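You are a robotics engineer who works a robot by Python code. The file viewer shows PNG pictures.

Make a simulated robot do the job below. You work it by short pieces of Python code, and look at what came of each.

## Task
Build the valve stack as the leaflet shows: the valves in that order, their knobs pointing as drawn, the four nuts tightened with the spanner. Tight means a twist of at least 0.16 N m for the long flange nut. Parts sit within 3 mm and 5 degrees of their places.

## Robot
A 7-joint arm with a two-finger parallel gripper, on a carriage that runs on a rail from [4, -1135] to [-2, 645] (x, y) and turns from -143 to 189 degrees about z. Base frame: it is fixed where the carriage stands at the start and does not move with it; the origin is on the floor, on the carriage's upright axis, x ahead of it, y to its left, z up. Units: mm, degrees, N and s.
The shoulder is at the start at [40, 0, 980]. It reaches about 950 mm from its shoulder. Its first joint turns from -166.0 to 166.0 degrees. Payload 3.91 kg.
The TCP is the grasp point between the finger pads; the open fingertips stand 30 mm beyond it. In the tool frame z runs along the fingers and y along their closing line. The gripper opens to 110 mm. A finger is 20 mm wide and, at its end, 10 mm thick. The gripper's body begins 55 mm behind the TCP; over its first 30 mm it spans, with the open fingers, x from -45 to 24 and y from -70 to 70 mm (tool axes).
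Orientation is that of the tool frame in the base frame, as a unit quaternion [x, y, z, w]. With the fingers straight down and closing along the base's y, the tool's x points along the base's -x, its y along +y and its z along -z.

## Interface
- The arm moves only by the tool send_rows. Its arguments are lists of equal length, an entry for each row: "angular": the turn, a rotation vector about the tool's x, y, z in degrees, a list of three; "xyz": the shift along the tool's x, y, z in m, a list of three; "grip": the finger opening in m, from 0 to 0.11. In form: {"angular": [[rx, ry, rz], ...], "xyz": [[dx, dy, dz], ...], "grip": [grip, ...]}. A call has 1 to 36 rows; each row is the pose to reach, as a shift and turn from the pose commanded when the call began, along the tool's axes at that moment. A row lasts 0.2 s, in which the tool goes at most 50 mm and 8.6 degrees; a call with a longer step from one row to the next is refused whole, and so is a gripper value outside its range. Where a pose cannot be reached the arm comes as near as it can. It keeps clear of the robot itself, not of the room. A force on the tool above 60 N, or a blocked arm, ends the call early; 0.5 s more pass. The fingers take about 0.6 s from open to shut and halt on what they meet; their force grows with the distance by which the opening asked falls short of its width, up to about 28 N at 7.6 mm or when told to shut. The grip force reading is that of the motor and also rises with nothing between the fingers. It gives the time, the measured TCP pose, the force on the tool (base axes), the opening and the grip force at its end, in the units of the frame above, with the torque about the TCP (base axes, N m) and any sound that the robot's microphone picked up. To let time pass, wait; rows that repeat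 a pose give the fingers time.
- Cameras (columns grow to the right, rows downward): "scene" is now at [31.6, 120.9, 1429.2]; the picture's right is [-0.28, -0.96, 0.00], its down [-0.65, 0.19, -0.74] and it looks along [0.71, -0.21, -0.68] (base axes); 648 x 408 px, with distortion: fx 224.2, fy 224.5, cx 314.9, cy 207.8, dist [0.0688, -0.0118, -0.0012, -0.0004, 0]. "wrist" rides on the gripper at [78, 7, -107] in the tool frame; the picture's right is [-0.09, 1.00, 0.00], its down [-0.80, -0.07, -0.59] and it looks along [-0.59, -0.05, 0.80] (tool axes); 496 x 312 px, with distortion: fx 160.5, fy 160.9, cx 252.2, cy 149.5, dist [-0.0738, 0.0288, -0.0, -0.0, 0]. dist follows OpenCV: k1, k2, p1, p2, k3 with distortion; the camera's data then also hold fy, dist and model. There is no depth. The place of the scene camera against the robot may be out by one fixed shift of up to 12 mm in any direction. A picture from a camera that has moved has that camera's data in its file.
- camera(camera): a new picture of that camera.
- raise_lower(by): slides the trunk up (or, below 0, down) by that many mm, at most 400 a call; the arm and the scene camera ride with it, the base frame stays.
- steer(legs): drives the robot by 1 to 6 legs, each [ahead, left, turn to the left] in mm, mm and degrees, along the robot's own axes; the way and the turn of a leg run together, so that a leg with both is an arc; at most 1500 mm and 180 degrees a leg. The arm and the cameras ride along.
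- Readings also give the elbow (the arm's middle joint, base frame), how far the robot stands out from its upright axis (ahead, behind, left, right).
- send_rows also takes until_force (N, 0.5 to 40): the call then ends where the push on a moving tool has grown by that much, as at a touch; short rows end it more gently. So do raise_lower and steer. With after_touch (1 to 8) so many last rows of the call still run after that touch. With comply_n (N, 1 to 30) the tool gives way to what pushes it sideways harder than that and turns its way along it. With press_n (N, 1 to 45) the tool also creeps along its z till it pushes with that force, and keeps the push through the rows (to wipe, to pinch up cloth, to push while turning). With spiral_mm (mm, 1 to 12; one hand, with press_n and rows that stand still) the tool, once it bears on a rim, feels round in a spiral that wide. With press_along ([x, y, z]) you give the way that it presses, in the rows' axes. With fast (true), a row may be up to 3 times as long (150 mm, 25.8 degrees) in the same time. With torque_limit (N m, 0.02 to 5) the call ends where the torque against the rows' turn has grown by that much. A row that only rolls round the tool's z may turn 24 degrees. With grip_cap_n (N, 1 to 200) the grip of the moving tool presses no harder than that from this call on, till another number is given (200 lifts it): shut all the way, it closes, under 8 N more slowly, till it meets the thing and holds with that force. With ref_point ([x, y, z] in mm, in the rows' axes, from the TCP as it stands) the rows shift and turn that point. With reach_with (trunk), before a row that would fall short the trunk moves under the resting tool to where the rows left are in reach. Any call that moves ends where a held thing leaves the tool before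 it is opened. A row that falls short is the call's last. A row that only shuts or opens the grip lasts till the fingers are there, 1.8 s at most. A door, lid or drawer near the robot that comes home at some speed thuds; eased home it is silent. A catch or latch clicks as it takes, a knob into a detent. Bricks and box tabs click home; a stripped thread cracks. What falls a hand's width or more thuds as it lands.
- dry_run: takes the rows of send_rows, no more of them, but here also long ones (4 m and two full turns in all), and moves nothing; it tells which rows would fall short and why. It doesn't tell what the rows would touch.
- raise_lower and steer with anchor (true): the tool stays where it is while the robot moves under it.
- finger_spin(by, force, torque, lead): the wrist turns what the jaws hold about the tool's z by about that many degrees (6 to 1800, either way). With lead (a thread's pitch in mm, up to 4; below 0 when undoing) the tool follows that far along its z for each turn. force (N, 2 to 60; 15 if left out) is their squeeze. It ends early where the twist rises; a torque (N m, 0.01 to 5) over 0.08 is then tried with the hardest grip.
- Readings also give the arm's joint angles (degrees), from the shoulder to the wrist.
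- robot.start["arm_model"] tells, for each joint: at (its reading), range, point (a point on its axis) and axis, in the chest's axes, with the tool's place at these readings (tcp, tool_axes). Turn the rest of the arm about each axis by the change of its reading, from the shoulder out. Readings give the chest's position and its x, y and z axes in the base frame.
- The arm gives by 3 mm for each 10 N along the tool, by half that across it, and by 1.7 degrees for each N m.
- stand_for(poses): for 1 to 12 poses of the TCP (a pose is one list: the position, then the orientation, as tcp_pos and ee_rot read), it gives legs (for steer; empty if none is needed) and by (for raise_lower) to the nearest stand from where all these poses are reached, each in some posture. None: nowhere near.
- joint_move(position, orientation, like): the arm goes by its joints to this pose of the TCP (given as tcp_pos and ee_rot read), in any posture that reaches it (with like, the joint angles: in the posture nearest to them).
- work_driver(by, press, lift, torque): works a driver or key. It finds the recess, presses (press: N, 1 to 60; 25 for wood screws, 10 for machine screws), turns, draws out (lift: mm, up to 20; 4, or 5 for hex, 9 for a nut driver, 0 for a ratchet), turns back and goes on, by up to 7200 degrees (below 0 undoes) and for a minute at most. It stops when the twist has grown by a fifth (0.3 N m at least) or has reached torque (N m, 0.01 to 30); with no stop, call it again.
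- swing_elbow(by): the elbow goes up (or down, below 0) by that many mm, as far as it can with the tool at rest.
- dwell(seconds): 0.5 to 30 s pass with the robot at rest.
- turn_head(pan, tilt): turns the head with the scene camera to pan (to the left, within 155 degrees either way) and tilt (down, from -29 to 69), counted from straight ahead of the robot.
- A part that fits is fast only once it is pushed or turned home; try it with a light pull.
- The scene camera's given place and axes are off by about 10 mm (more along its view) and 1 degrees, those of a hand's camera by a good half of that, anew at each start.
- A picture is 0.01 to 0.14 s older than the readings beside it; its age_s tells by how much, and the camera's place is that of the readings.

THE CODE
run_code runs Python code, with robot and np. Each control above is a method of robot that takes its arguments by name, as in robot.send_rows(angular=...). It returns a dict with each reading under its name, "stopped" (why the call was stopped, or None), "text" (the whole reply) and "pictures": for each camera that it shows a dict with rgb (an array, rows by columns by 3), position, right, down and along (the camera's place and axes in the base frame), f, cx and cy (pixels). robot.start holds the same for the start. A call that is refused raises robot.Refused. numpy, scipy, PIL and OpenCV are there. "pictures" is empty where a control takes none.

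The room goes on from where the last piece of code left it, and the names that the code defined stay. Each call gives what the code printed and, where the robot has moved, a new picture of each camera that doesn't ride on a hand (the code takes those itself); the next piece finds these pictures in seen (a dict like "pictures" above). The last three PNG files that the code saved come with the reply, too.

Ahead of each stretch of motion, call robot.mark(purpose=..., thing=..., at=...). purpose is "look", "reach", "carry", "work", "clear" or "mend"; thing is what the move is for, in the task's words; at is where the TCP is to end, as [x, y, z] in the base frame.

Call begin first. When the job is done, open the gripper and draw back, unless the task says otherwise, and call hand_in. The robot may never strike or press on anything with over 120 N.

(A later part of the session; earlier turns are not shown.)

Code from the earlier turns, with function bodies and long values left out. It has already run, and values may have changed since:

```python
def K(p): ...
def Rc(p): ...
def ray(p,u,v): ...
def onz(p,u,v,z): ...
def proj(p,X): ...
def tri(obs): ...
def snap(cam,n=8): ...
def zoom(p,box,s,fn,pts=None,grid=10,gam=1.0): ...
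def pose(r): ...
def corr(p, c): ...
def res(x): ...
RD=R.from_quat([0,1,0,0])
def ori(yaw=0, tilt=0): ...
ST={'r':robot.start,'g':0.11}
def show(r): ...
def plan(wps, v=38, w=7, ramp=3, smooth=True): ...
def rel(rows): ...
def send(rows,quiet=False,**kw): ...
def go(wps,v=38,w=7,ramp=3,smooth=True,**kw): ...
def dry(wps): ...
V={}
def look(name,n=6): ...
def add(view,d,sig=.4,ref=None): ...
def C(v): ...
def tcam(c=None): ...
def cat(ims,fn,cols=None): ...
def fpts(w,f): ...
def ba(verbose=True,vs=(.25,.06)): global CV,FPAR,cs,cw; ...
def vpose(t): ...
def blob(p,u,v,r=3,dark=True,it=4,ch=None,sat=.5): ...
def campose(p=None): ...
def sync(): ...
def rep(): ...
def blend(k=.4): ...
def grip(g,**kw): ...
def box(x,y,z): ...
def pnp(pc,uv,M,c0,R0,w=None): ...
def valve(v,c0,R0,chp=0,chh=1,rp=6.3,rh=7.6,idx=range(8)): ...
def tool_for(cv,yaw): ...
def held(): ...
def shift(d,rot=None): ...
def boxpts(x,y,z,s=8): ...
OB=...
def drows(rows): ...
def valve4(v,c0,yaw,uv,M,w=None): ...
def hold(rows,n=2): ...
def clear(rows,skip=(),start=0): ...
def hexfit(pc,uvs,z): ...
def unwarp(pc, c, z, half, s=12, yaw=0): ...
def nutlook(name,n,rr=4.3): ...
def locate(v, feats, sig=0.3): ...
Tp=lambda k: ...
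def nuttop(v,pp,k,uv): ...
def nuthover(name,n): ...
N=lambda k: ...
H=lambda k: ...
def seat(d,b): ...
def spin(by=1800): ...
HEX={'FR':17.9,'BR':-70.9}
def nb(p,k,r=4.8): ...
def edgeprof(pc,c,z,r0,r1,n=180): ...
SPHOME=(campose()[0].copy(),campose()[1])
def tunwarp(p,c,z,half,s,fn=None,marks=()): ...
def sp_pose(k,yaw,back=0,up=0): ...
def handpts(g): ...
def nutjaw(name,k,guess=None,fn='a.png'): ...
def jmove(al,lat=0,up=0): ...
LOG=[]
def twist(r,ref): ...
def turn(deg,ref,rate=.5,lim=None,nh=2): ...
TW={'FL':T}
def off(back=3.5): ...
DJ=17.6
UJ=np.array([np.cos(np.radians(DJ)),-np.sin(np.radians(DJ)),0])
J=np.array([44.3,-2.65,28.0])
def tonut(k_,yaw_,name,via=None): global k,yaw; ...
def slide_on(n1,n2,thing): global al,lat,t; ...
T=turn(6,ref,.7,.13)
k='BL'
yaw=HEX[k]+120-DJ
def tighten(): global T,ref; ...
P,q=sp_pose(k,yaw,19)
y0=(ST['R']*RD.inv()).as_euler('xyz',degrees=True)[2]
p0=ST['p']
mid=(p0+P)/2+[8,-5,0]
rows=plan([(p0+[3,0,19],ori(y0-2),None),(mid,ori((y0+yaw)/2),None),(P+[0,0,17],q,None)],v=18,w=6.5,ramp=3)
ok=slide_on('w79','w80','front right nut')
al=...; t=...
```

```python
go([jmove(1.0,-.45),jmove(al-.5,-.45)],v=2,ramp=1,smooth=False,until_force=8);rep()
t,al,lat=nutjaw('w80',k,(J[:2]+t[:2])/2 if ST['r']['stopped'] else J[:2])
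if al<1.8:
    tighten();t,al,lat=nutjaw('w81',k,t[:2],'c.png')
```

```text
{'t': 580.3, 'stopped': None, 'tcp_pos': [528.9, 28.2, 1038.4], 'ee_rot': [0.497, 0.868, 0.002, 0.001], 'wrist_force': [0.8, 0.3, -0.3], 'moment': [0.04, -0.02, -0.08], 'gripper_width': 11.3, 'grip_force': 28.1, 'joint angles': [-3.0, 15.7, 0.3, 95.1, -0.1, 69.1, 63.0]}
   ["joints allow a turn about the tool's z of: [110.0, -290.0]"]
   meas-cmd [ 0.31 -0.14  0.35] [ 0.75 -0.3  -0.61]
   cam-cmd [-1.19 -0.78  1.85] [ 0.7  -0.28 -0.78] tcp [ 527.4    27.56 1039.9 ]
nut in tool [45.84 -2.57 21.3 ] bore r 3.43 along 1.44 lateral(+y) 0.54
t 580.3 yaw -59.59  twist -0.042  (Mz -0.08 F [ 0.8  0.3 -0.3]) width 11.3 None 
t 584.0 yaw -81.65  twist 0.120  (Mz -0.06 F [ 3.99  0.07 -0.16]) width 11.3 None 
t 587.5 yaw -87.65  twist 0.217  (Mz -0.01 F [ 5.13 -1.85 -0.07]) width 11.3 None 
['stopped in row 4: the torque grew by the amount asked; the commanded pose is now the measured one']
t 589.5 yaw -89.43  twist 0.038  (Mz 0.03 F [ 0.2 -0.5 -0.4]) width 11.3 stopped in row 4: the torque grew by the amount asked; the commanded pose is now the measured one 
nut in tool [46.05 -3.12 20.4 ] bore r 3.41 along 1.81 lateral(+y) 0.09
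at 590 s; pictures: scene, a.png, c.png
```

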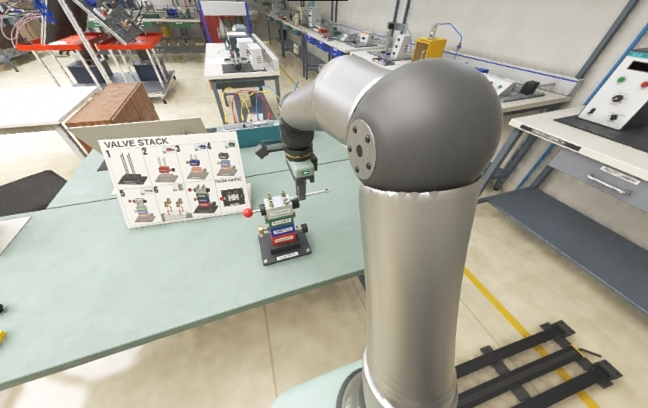

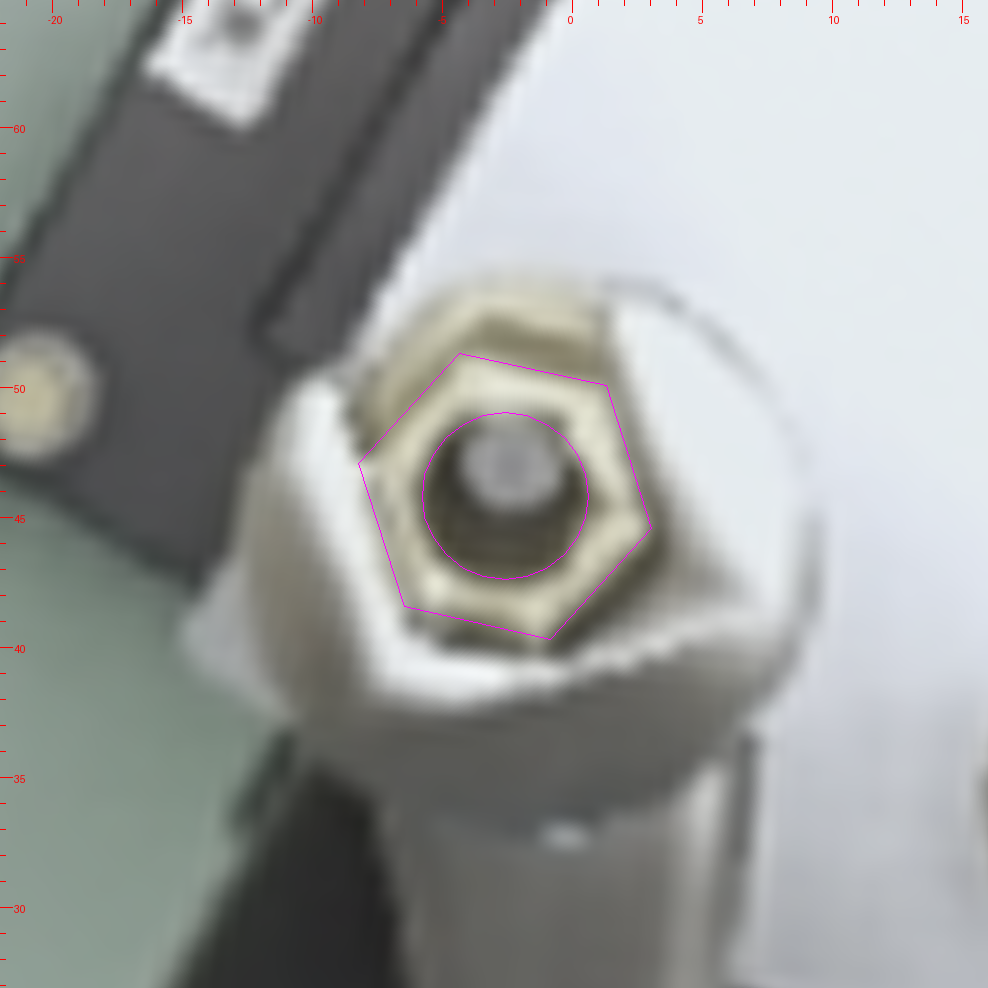

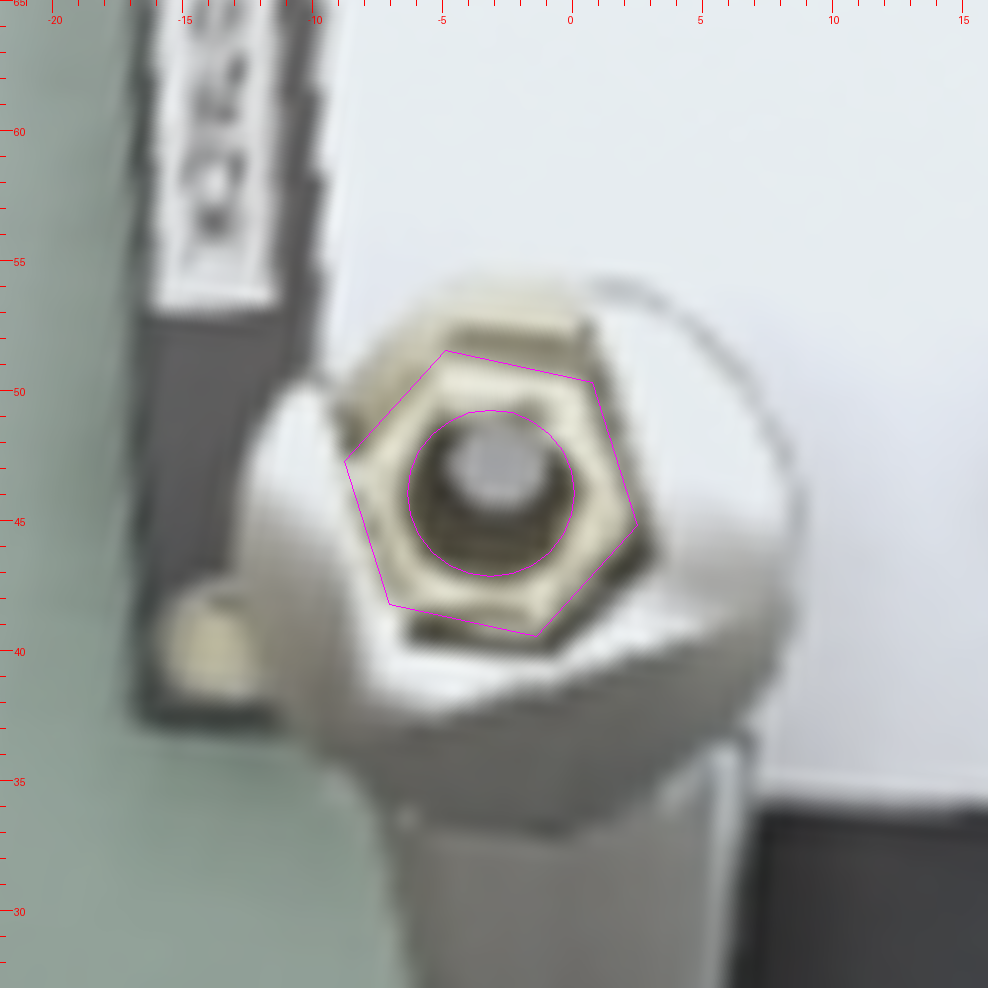

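```python
import inspect
robot.mark(purpose='work',thing='front right flange nut',at=[float(x) for x in ST['p']])
ref=np.array([t[0],t[1],28.])
T=turn(2.0,ref,.5,None,nh=3);print(T);print(ST['r']['text'])
```

```text
t 591.0 yaw -91.30  twist 0.220  (Mz 0.15 F [ 1.55 -0.96  0.42]) width 11.4 None 
0.2196057512016296
t: 591.0
tcp_pos: [505.7, 20.2, 1037.7]
ee_rot: [0.715, 0.699, 0.001, -0.001]
wrist_force: [0.4, -0.6, 0.5]
mean force: [1.55, -0.96, 0.42]
moment: [0.05, 0.02, 0.15]
gripper_width: 11.4
grip_force: 27.9
joint angles: [-5.9, 12.4, -4.1, 99.6, 1.2, 67.9, 92.8]
elbow: [157.0, 13.3, 1341.5]
joints allow a turn about the tool's z of: [80.0, -270.0]
trunk travel left (down, up): [-425.0, 165.0]
robot x, y, heading: [-0.5, -0.9, 0.0]
stands out: [563.0, 209.0, 855.0, 1346.0]
chest position: [-0.1, -0.1, 980.5]
chest axes: [[1.0, -0.0001, -0.0001], [0.0001, 1.0, 0.0001], [0.0001, -0.0001, 1.0]]
head pan, tilt: [-16.3, 42.5]
at 591 s; pictures: scene
```

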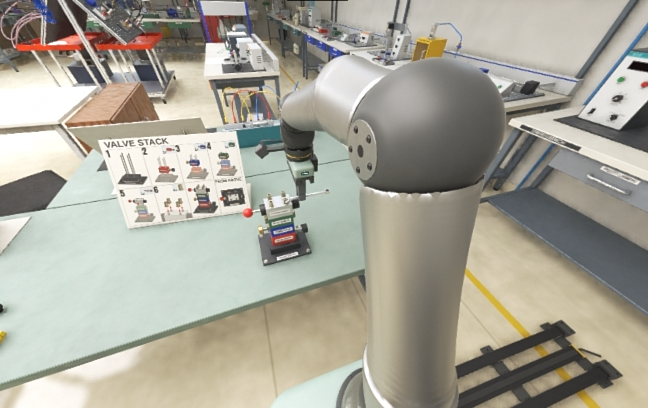

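```python
print([(round(a,1),round(b,3)) for a,b in LOG[-12:]])
T=turn(3.0,ref,.75,None,nh=3)
```

```text
[(np.float64(10.0), np.float64(0.246)), (np.float64(4.1), np.float64(0.336)), (np.float64(16.7), np.float64(0.01)), (np.float64(-4.9), np.float64(0.095)), (np.float64(-11.0), np.float64(0.255)), (np.float64(-15.5), np.float64(0.247)), (np.float64(-20.4), np.float64(0.339)), (np.float64(-59.6), np.float64(-0.042)), (np.float64(-81.7), np.float64(0.12)), (np.float64(-87.6), np.float64(0.217)), (np.float64(-89.4), np.float64(0.038)), (np.float64(-91.3), np.float64(0.22))]
t 592.5 yaw -94.13  twist 0.205  (Mz 0.19 F [ 0.31 -0.81 -0.43]) width 11.4 None
at 593 s; pictures: scene
```

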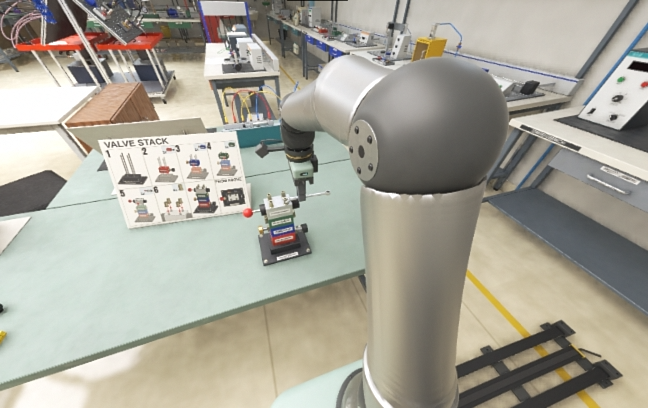

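```python
T=turn(5.0,ref,1.0,None,nh=3)
```

```text
t 594.2 yaw -99.49  twist 0.320  (Mz 0.30 F [ 0.6   1.73 -0.19]) width 11.5 None
at 594 s; pictures: scene
```

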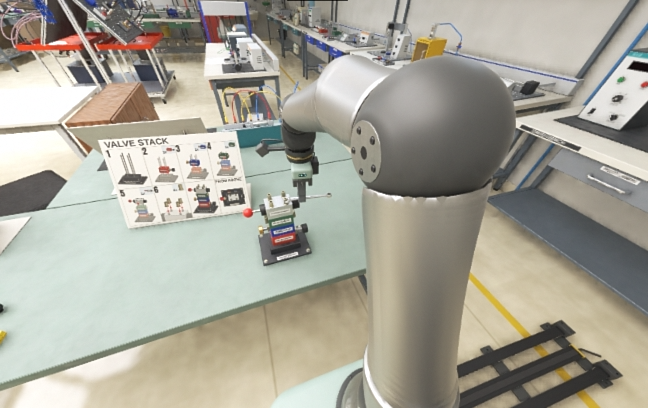

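```python
TW['FR']=T
w=off()
robot.mark(purpose='clear',thing='spanner off the front right flange nut',at=[float(x) for x in w[-1][0]])
r=go(w,v=4,w=1.8,ramp=1,smooth=False,until_force=8)
blend(.6);rep()
print(OB);print(ST['p'],SPHOME[0],(SPHOME[1]*RD.inv()).as_euler('xyz',degrees=True))
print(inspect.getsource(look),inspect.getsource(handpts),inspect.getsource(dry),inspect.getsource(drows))
look('off_fr')
```

```text
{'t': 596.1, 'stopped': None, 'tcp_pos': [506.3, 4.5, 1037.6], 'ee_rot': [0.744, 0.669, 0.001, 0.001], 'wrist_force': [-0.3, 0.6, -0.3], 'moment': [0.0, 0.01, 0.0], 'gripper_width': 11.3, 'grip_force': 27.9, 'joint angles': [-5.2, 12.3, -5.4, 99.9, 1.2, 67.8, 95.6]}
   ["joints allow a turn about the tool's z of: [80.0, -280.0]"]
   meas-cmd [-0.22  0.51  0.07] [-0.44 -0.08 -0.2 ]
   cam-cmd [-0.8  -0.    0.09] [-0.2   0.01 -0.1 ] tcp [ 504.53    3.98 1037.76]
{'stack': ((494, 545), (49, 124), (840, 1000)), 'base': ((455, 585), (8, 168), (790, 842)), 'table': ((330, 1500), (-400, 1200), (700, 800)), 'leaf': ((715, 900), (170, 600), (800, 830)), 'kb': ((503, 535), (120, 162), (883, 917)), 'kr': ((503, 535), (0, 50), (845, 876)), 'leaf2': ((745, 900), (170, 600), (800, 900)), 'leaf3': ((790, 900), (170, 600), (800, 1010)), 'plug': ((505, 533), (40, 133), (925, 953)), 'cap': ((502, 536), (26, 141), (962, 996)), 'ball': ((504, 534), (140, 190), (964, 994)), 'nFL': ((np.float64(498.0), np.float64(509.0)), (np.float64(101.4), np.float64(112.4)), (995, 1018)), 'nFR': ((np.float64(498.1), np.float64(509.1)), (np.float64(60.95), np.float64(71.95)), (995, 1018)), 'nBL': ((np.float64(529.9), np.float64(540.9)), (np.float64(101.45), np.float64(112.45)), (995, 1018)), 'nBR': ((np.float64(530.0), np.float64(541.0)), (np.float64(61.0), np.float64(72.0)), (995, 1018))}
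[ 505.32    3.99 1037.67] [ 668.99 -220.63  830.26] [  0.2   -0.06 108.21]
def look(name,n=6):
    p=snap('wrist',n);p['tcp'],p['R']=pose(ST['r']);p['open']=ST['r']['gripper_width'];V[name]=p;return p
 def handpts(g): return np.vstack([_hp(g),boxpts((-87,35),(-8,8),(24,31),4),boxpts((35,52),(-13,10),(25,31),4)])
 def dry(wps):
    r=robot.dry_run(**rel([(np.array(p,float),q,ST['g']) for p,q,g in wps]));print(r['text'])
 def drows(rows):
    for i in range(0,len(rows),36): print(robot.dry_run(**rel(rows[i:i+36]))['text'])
at 596 s; pictures: scene
```

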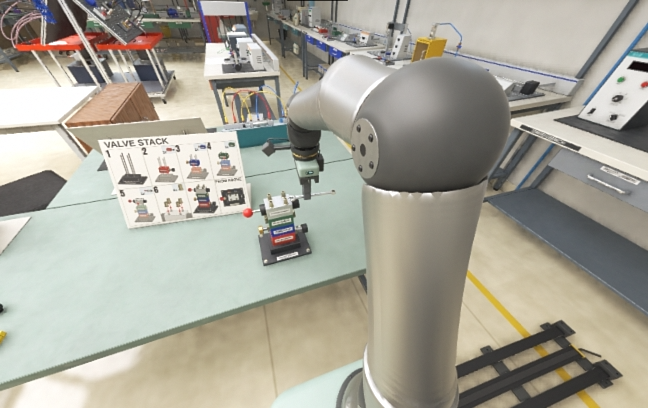

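```python
from PIL import Image
Image.fromarray(V['off_fr']['rgb'].astype(np.uint8)).resize((1488,936),Image.LANCZOS).save('w.png')
p0=ST['p'].copy()
H=SPHOME[0]
wps=[(p0+[2,-22,14],ST['R'],None),(np.array([560,-100,1040]),ori(-30),None),(np.array([640,-195,950]),ori(60),None),(H+[0,0,45],SPHOME[1],None),(H+[0,0,12],SPHOME[1],None)]
rows=plan(wps,v=28,w=7.5,ramp=4)
clear(rows);clear(rows,start=3);clear(rows,skip=('table',),start=6)
for r_ in rows: print(np.round(r_[0],1),round((r_[1]*RD.inv()).as_euler('xyz',degrees=True)[2],1))
```

```text
33 rows {'stack': (10, 0), 'table': (11, 32), 'plug': (57, 0), 'cap': (14, 0), 'nFL': (49, 0), 'nFR': (8, 0), 'nBL': (52, 0), 'nBR': (14, 0)}
33 rows {'stack': (38, 3), 'table': (11, 32), 'cap': (26, 3), 'nFR': (44, 3), 'nBR': (45, 3)}
33 rows {'cap': (45, 6)}
[ 505.6   -0.5 1040.9] -96.0
[ 506.5  -11.4 1048.8] -96.0
[ 508.3  -23.  1051.6] -93.5
[ 511.9  -35.2 1051.4] -86.6
[ 516.7  -46.6 1050.7] -79.1
[ 522.5  -56.4 1049.7] -71.6
[ 528.8  -65.  1048.4] -64.1
[ 535.7  -72.8 1046.9] -56.6
[ 542.7  -80.2 1045.2] -49.1
[ 549.7  -87.6 1043.3] -41.7
[ 556.4  -95.4 1041.2] -34.2
[ 562.8 -103.8 1038.9] -26.7
[ 569.4 -112.6 1035.4] -19.2
[ 576.2 -121.5 1030.7] -11.7
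[ 583.2 -130.3 1024.8] -4.2
[ 590.3 -139.2 1018. ] 3.3
[ 597.5 -147.9 1010.4] 10.7
[ 604.6 -156.3 1002.1] 18.2
[ 611.6 -164.4  993.2] 25.7
[ 618.3 -172.1  984. ] 33.2
[ 624.9 -179.3  974.5] 40.7
[ 631.1 -186.   964.9] 48.2
[ 636.9 -191.9  955.4] 55.7
[ 642.3 -197.2  946.1] 63.2
[ 648.2 -202.6  937.1] 70.6
[ 654.2 -208.   927.8] 78.1
[ 659.8 -212.9  917.6] 85.6
[ 664.5 -216.9  905.9] 93.1
[ 667.8 -219.6  892.1] 100.6
[ 669.  -220.6  877. ] 107.5
[ 669.  -220.6  860.9] 108.2
[ 669.  -220.6  847.7] 108.2
[ 669.  -220.6  842.3] 108.2
at 596 s; pictures: w.png
```

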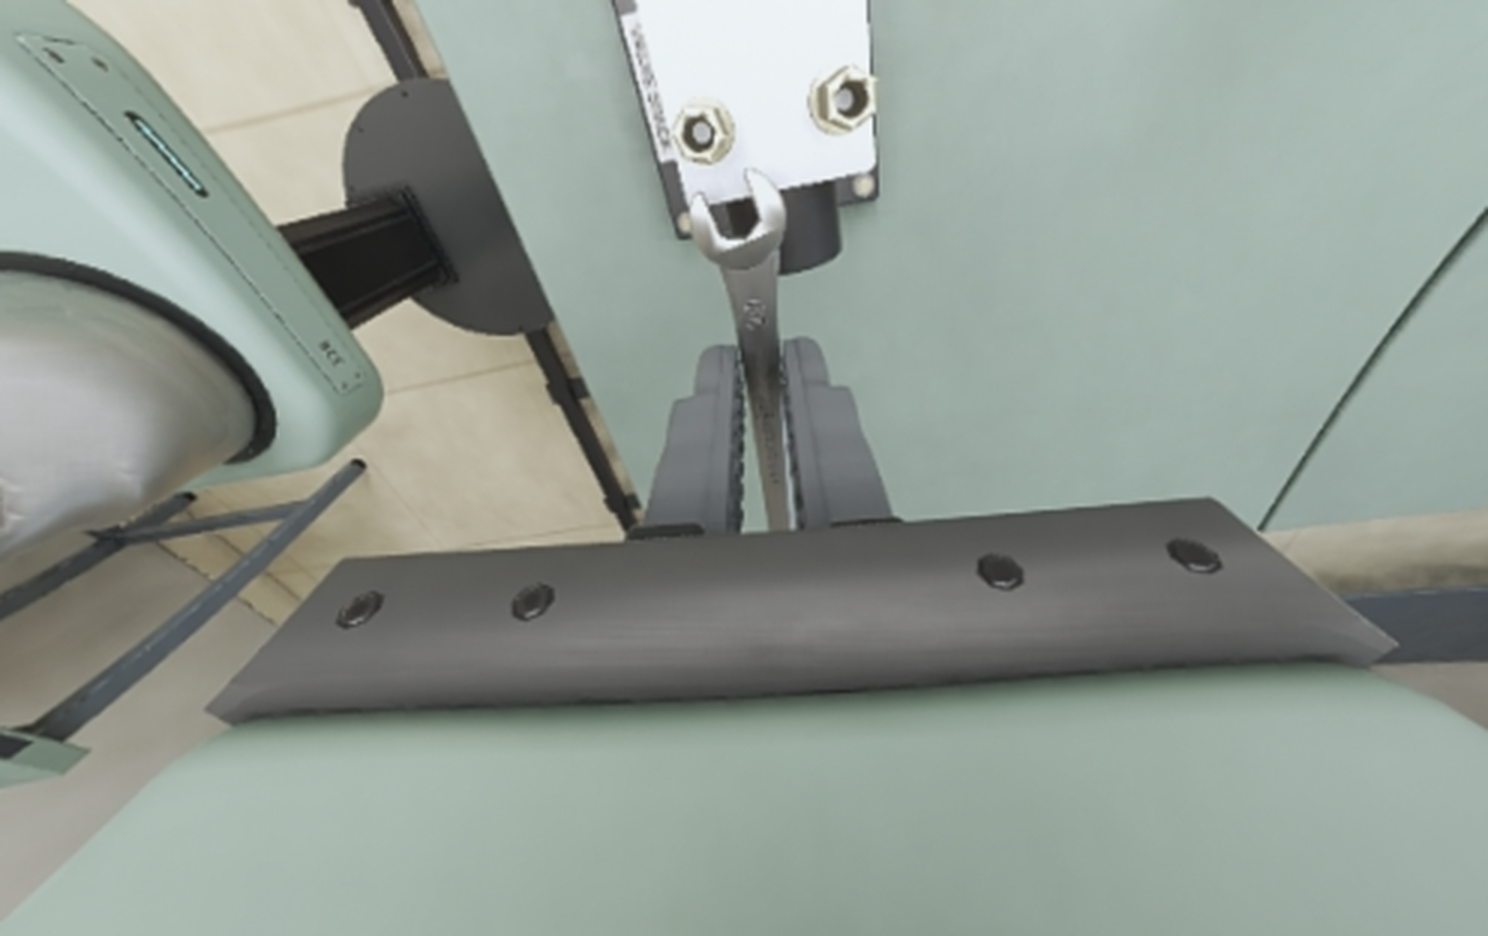

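```python
_rel=rel
def rel(rows):
    d=_rel(rows);A=[np.array(a) for a in d['angular']];prev=np.zeros(3)
    for i,a in enumerate(A):
        n=np.linalg.norm(a)
        if n>1e-6:
            alt=a*(n-360)/n
            if np.linalg.norm(alt-prev)<np.linalg.norm(a-prev):a=alt
        A[i]=a;prev=a
    d['angular']=[a.tolist() for a in A];return d
print(np.round(rel(rows)['angular'][-8:],1))
d=robot.dry_run(**rel(rows));print(d['text'])
if 'short' not in d['text'] or 'no row' in d['text'].lower() or 'all' in d['text'].lower():
    robot.mark(purpose='carry',thing='spanner back to its place on the bench',at=[float(x) for x in H])
    r=send(rows);rep();look('sp_back')
    Image.fromarray(V['sp_back']['rgb'].astype(np.uint8)).resize((1488,936),Image.LANCZOS).save('w.png')
```

```text
[[   0.2    0.2 -174.2]
 [   0.2    0.3 -181.6]
 [   0.2    0.4 -189.1]
 [   0.2    0.4 -196.6]
 [   0.2    0.5 -203.5]
 [   0.2    0.5 -204.2]
 [   0.2    0.5 -204.2]
 [   0.2    0.5 -204.2]]
every row is in reach
{'t': 603.1, 'stopped': None, 'tcp_pos': [669.6, -218.9, 843.0], 'ee_rot': [0.811, -0.585, -0.002, 0.002], 'wrist_force': [0.3, 0.2, -1.0], 'moment': [-0.01, 0.02, -0.02], 'gripper_width': 11.3, 'grip_force': 27.8, 'joint angles': [30.3, 55.5, 22.3, 62.8, -20.3, 65.5, -116.9]}
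   ["joints allow a turn about the tool's z of: [320.0, -70.0]"]
   meas-cmd [0.61 1.73 0.74] [-0.05  0.11  0.18]
   cam-cmd [ 0.87  1.38 -0.58] [-0.08  0.07  0.22] tcp [ 669.86 -219.25  841.67]
at 603 s; pictures: scene, w.png
```

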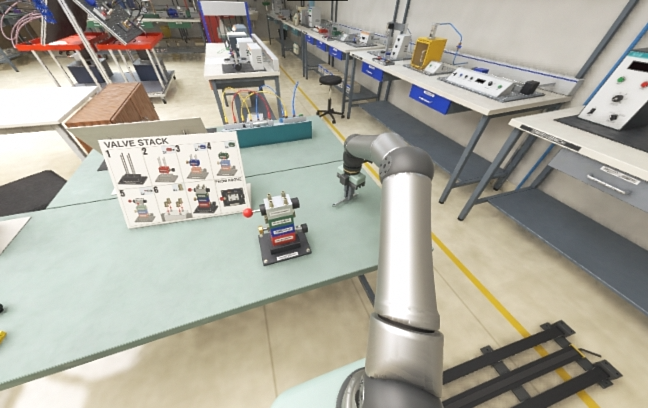

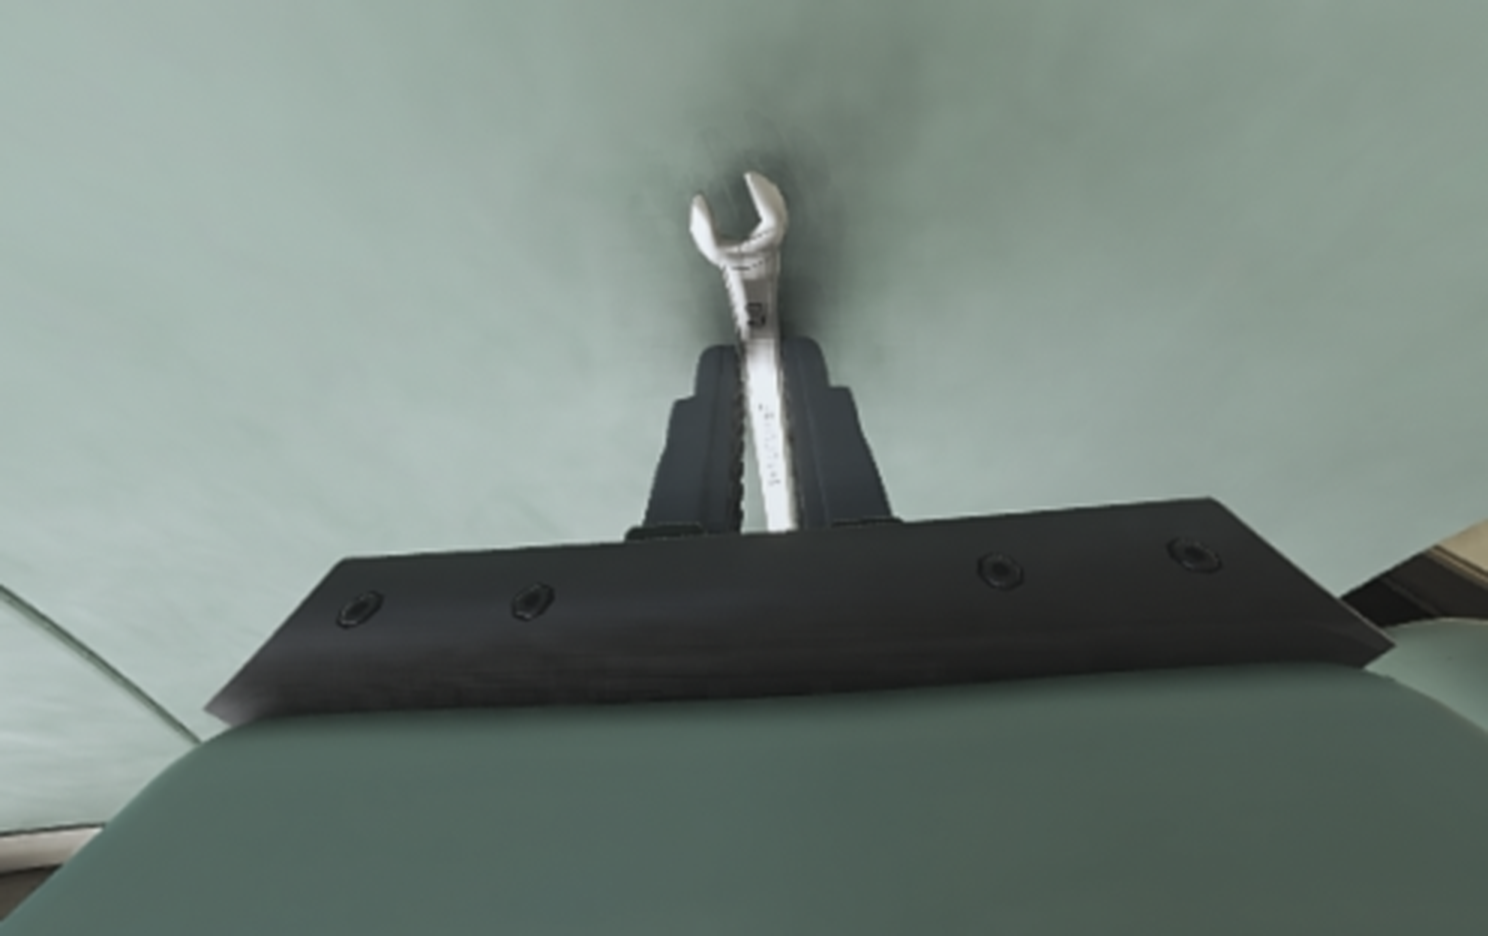

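```python
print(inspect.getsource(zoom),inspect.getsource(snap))
p=snap('scene',12)
zoom(p,(235,175,325,275),10,'a.png');zoom(p,(92,128,258,232),8,'b.png')
```

```text
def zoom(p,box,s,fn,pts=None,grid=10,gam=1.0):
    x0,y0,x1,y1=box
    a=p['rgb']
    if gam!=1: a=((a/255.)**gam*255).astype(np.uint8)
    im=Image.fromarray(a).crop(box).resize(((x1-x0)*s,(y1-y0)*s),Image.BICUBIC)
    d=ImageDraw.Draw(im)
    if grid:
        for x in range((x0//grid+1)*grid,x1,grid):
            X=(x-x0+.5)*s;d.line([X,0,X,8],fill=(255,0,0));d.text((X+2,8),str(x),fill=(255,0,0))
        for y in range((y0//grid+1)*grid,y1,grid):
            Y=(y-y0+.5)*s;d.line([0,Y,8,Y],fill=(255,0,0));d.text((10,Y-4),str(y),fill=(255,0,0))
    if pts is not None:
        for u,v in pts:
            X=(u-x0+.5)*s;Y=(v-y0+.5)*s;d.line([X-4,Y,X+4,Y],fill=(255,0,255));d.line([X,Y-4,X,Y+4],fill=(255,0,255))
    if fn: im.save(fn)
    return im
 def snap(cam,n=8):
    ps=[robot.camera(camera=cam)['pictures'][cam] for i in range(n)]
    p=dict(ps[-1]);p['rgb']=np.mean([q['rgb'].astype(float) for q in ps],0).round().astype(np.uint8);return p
at 603 s; pictures: a.png, b.png
```

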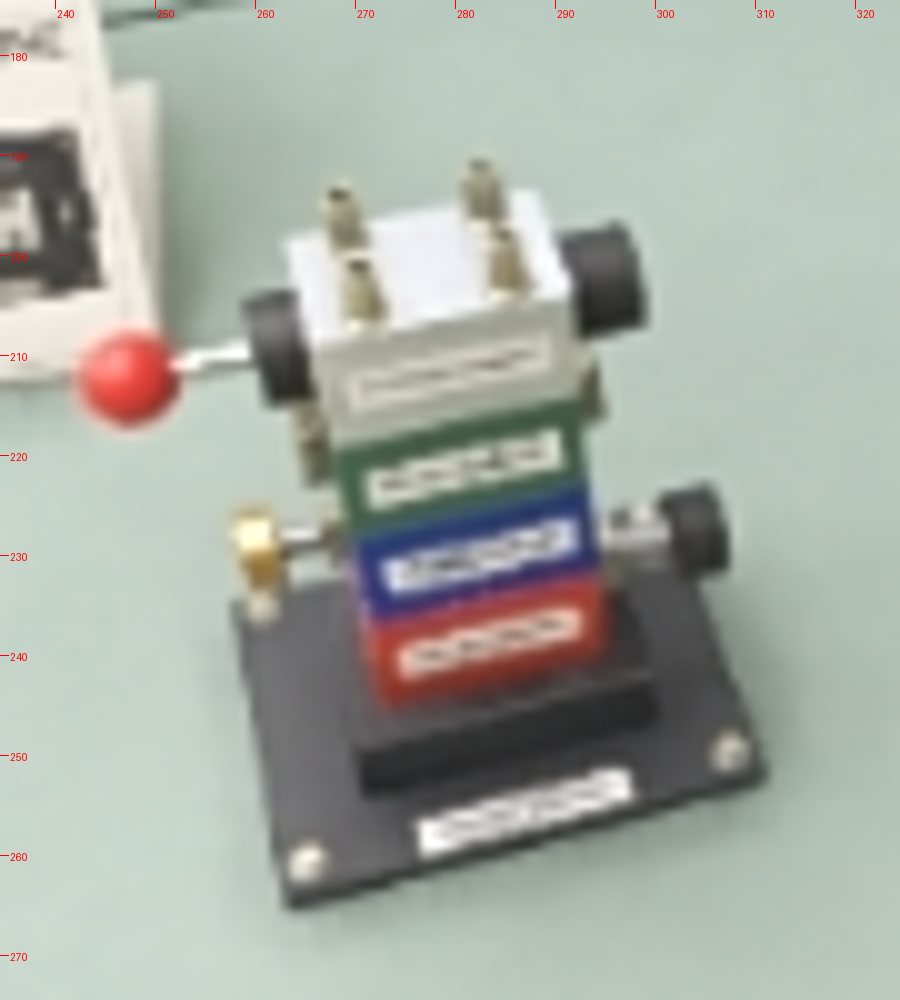

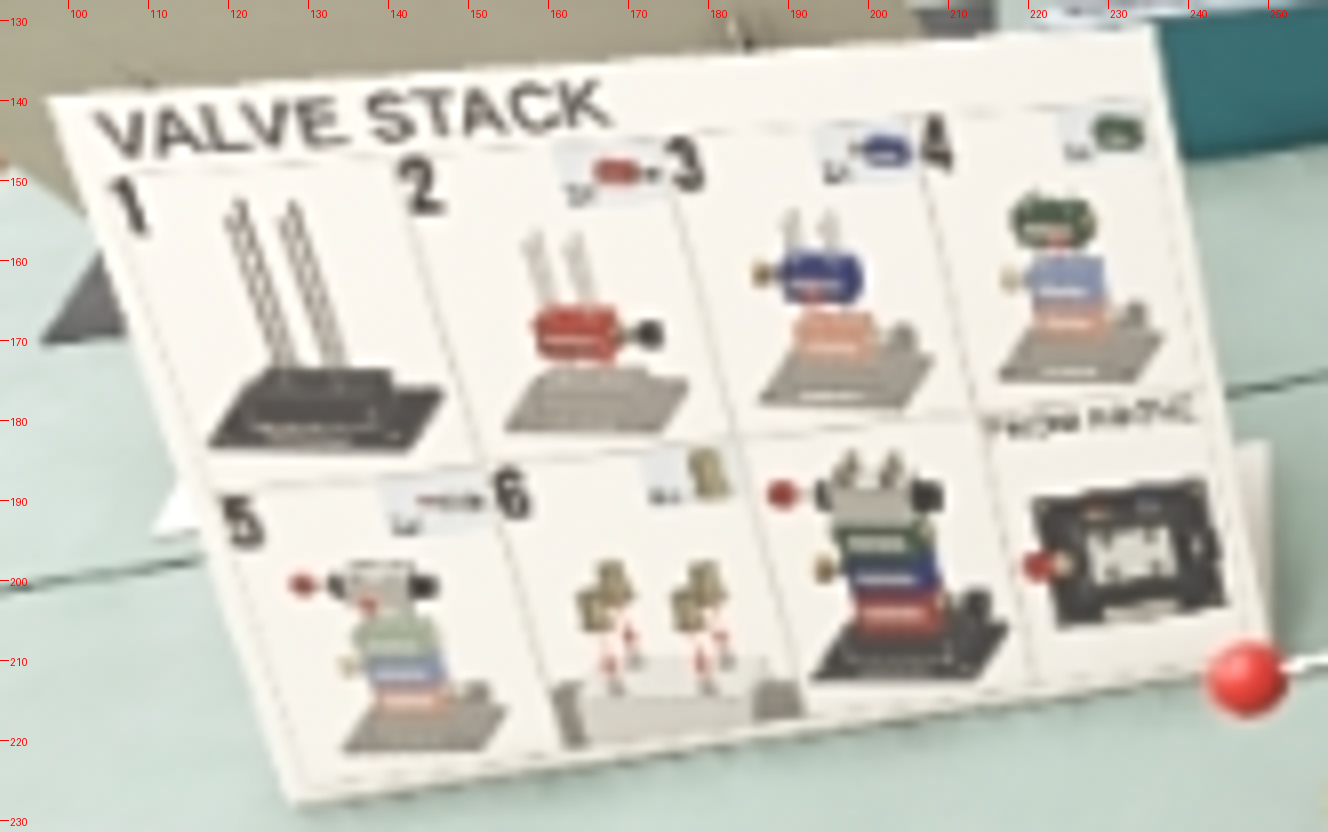

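```python
r=go([(H+[0,0,-0.6],SPHOME[1],None)],v=2.5,w=2,ramp=1,smooth=False,until_force=2.5);rep()
```

```text
{'t': 604.6, 'stopped': None, 'tcp_pos': [671.0, -219.5, 832.9], 'ee_rot': [0.811, -0.585, -0.001, 0.002], 'wrist_force': [1.0, 0.0, -1.3], 'moment': [-0.01, 0.01, -0.01], 'gripper_width': 11.3, 'grip_force': 28.3, 'joint angles': [30.2, 56.3, 22.1, 63.0, -20.5, 64.4, -116.7]}
   ["joints allow a turn about the tool's z of: [320.0, -70.0]"]
   meas-cmd [2.01 1.13 3.24] [-0.11  0.02  0.18]
   cam-cmd [2.05 2.02 2.3 ] [-0.08  0.02  0.08] tcp [ 671.04 -218.61  831.95]
at 605 s; pictures: scene
```

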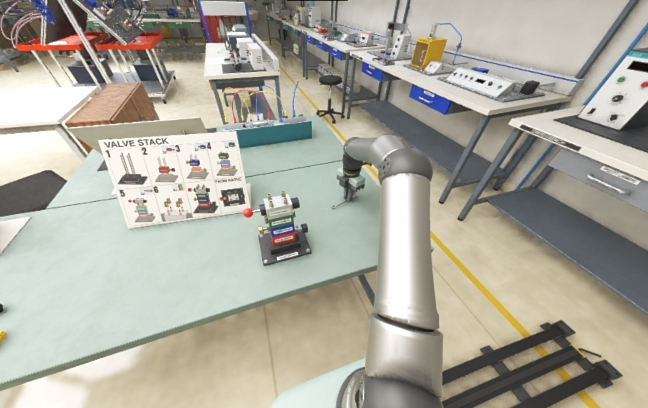

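```python
r=go([shift([-0.5,-0.5,-2.4])],v=1,w=2,ramp=1,smooth=False,until_force=2.5);rep()
```

```text
{'t': 606.0, 'stopped': "stopped in row 4: the force on the tool changed by as much as was asked; the commanded pose now lies on the row's line, as far along as the tool got", 'tcp_pos': [669.0, -219.1, 829.8], 'ee_rot': [0.811, -0.585, -0.001, 0.002], 'wrist_force': [0.2, 0.0, 0.5], 'moment': [0.03, -0.04, 0.0], 'gripper_width': 11.3, 'grip_force': 27.9, 'joint angles': [30.4, 56.3, 22.1, 63.5, -20.5, 64.0, -116.7]}
   ["joints allow a turn about the tool's z of: [320.0, -70.0]", "stopped in row 4: the force on the tool changed by as much as was asked; the commanded pose now lies on the row's line, as far along as the tool got"]
   meas-cmd [0. 0. 0.] [0. 0. 0.]
   cam-cmd [ 0.51  1.15 -0.02] [0.19 0.05 0.01] tcp [ 669.51 -217.95  829.78]
at 606 s; pictures: scene
```

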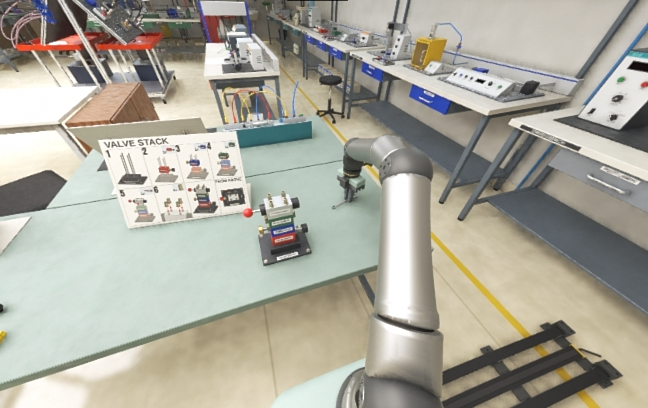

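```python
end=ST['p']+[-35,0,160]
robot.mark(purpose='clear',thing='spanner',at=[float(x) for x in end])
grip(0.035)
r=go([(ST['p']+[0,0,40],None,0.045),(end,None,0.07)],v=34,ramp=3);rep()
look('final');Image.fromarray(V['final']['rgb'].astype(np.uint8)).resize((1488,936),Image.LANCZOS).save('w.png')
p=snap('scene',8);zoom(p,(225,130,400,280),6,'a.png')
```

```text
{'t': 606.6, 'stopped': None, 'tcp_pos': [669.0, -219.2, 829.8], 'ee_rot': [0.811, -0.585, -0.001, 0.002], 'wrist_force': [-0.6, -1.4, -0.6], 'moment': [-0.05, 0.0, 0.0], 'gripper_width': 35.5, 'grip_force': 0.1, 'joint angles': [30.4, 56.3, 22.1, 63.5, -20.5, 64.0, -116.7]}
   ['mean force: [-0.38, -0.21, 0.25]', "joints allow a turn about the tool's z of: [320.0, -70.0]"]
   meas-cmd [ 0.  -0.1  0. ] [0. 0. 0.]
{'t': 608.9, 'stopped': None, 'tcp_pos': [636.3, -220.2, 988.8], 'ee_rot': [0.811, -0.585, -0.002, 0.002], 'wrist_force': [0.5, 0.7, -0.2], 'moment': [0.0, -0.01, 0.0], 'gripper_width': 70.3, 'grip_force': 0.1, 'joint angles': [32.9, 42.9, 24.5, 62.5, -16.9, 78.1, -119.2]}
   ["joints allow a turn about the tool's z of: [320.0, -60.0]"]
   meas-cmd [ 2.3 -1.1 -1. ] [ 0.07  0.09 -0.  ]
   cam-cmd [ 2.77  0.56 -0.64] [ 0.18  0.04 -0.1 ] tcp [ 636.77 -218.54  989.16]
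at 609 s; pictures: scene, w.png, a.png
```

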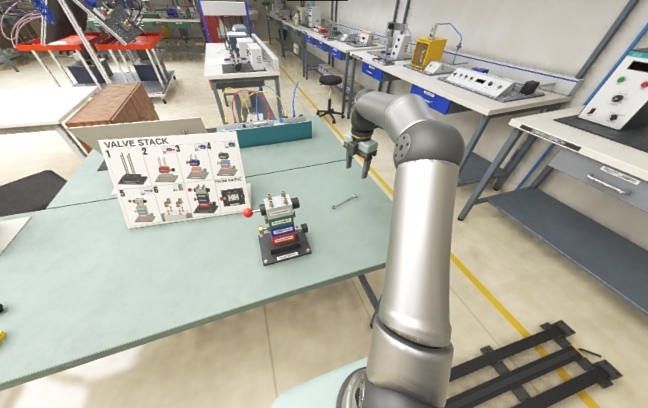

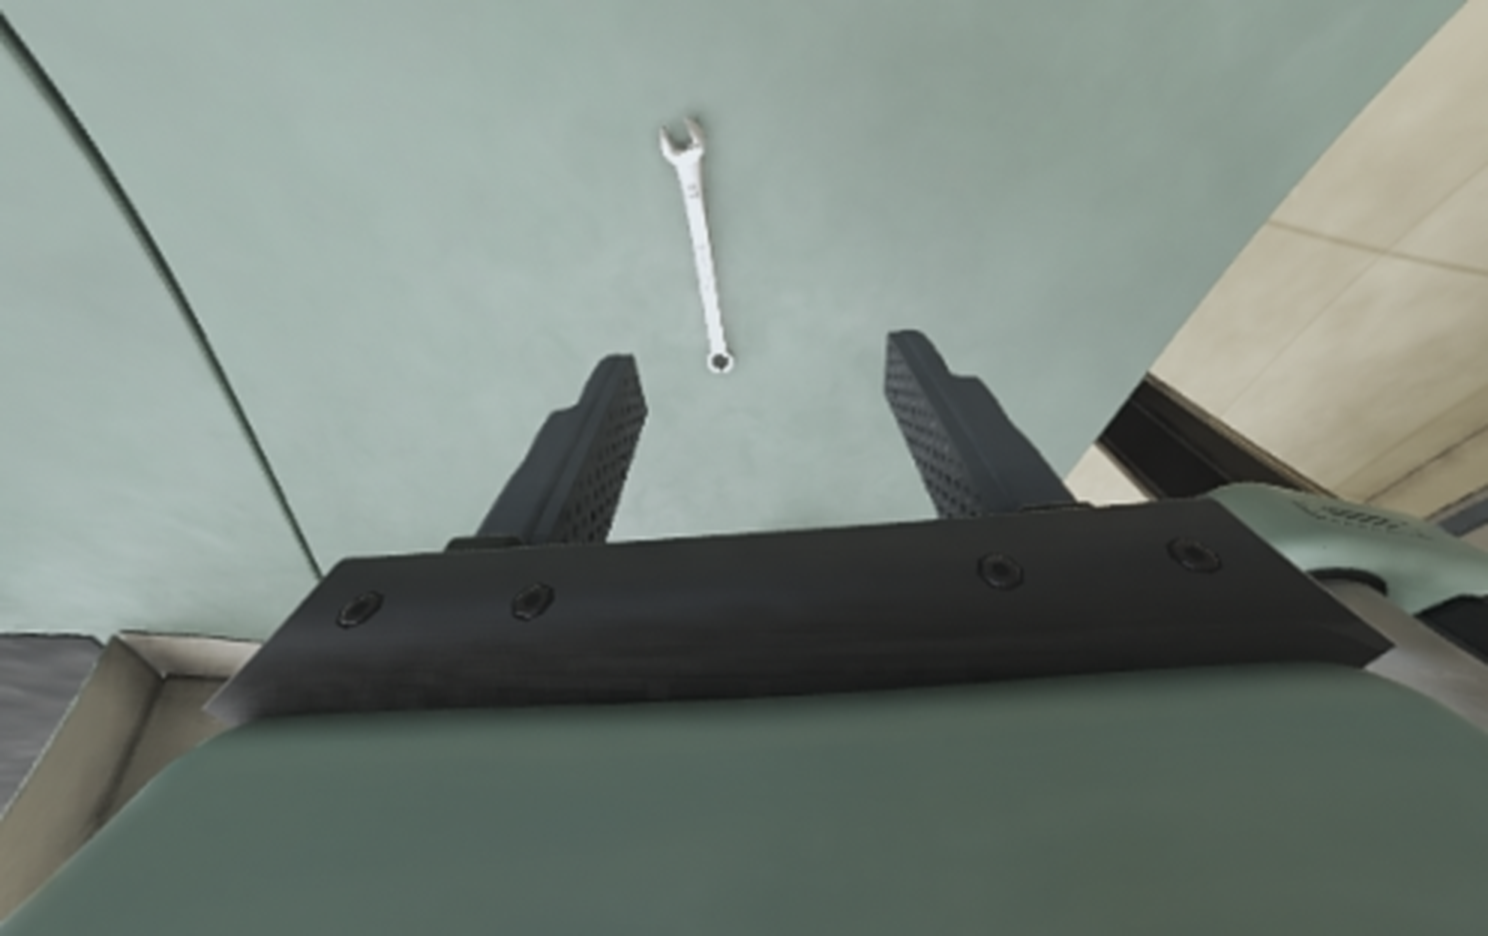

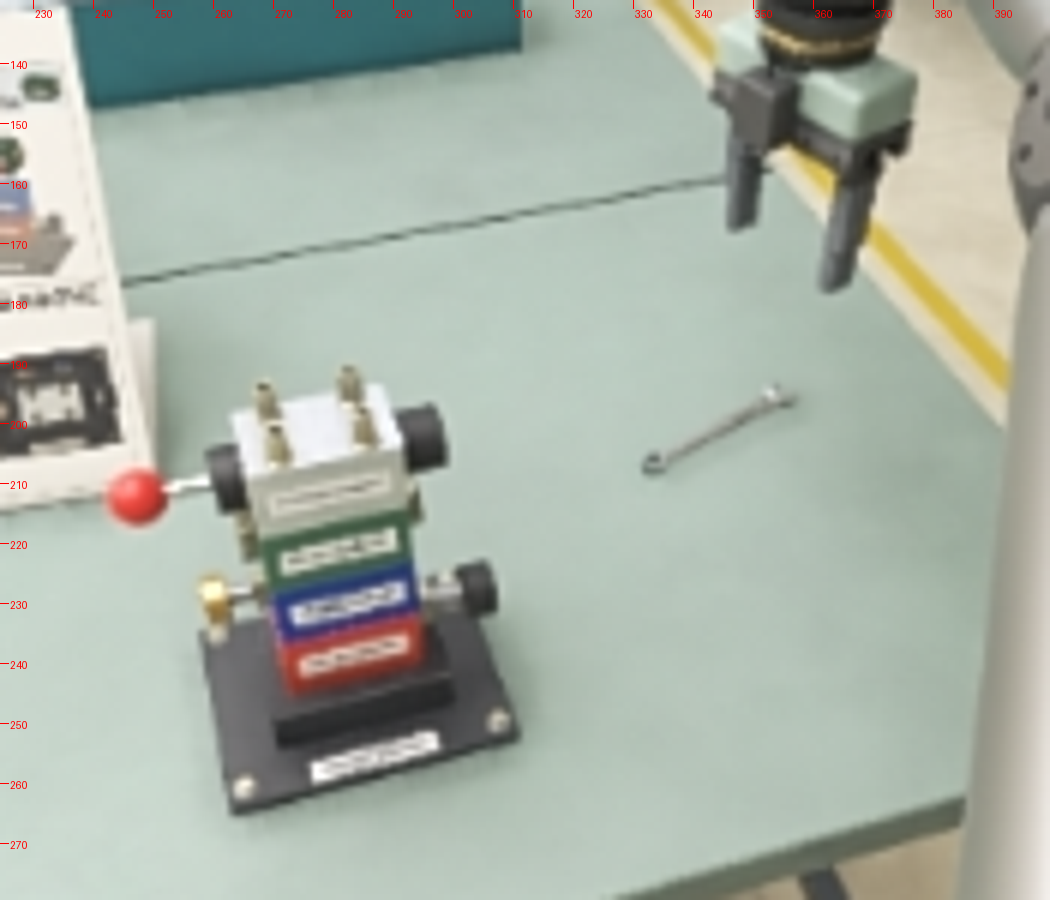

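Request:
hand_in()

```text
Handed in.
```

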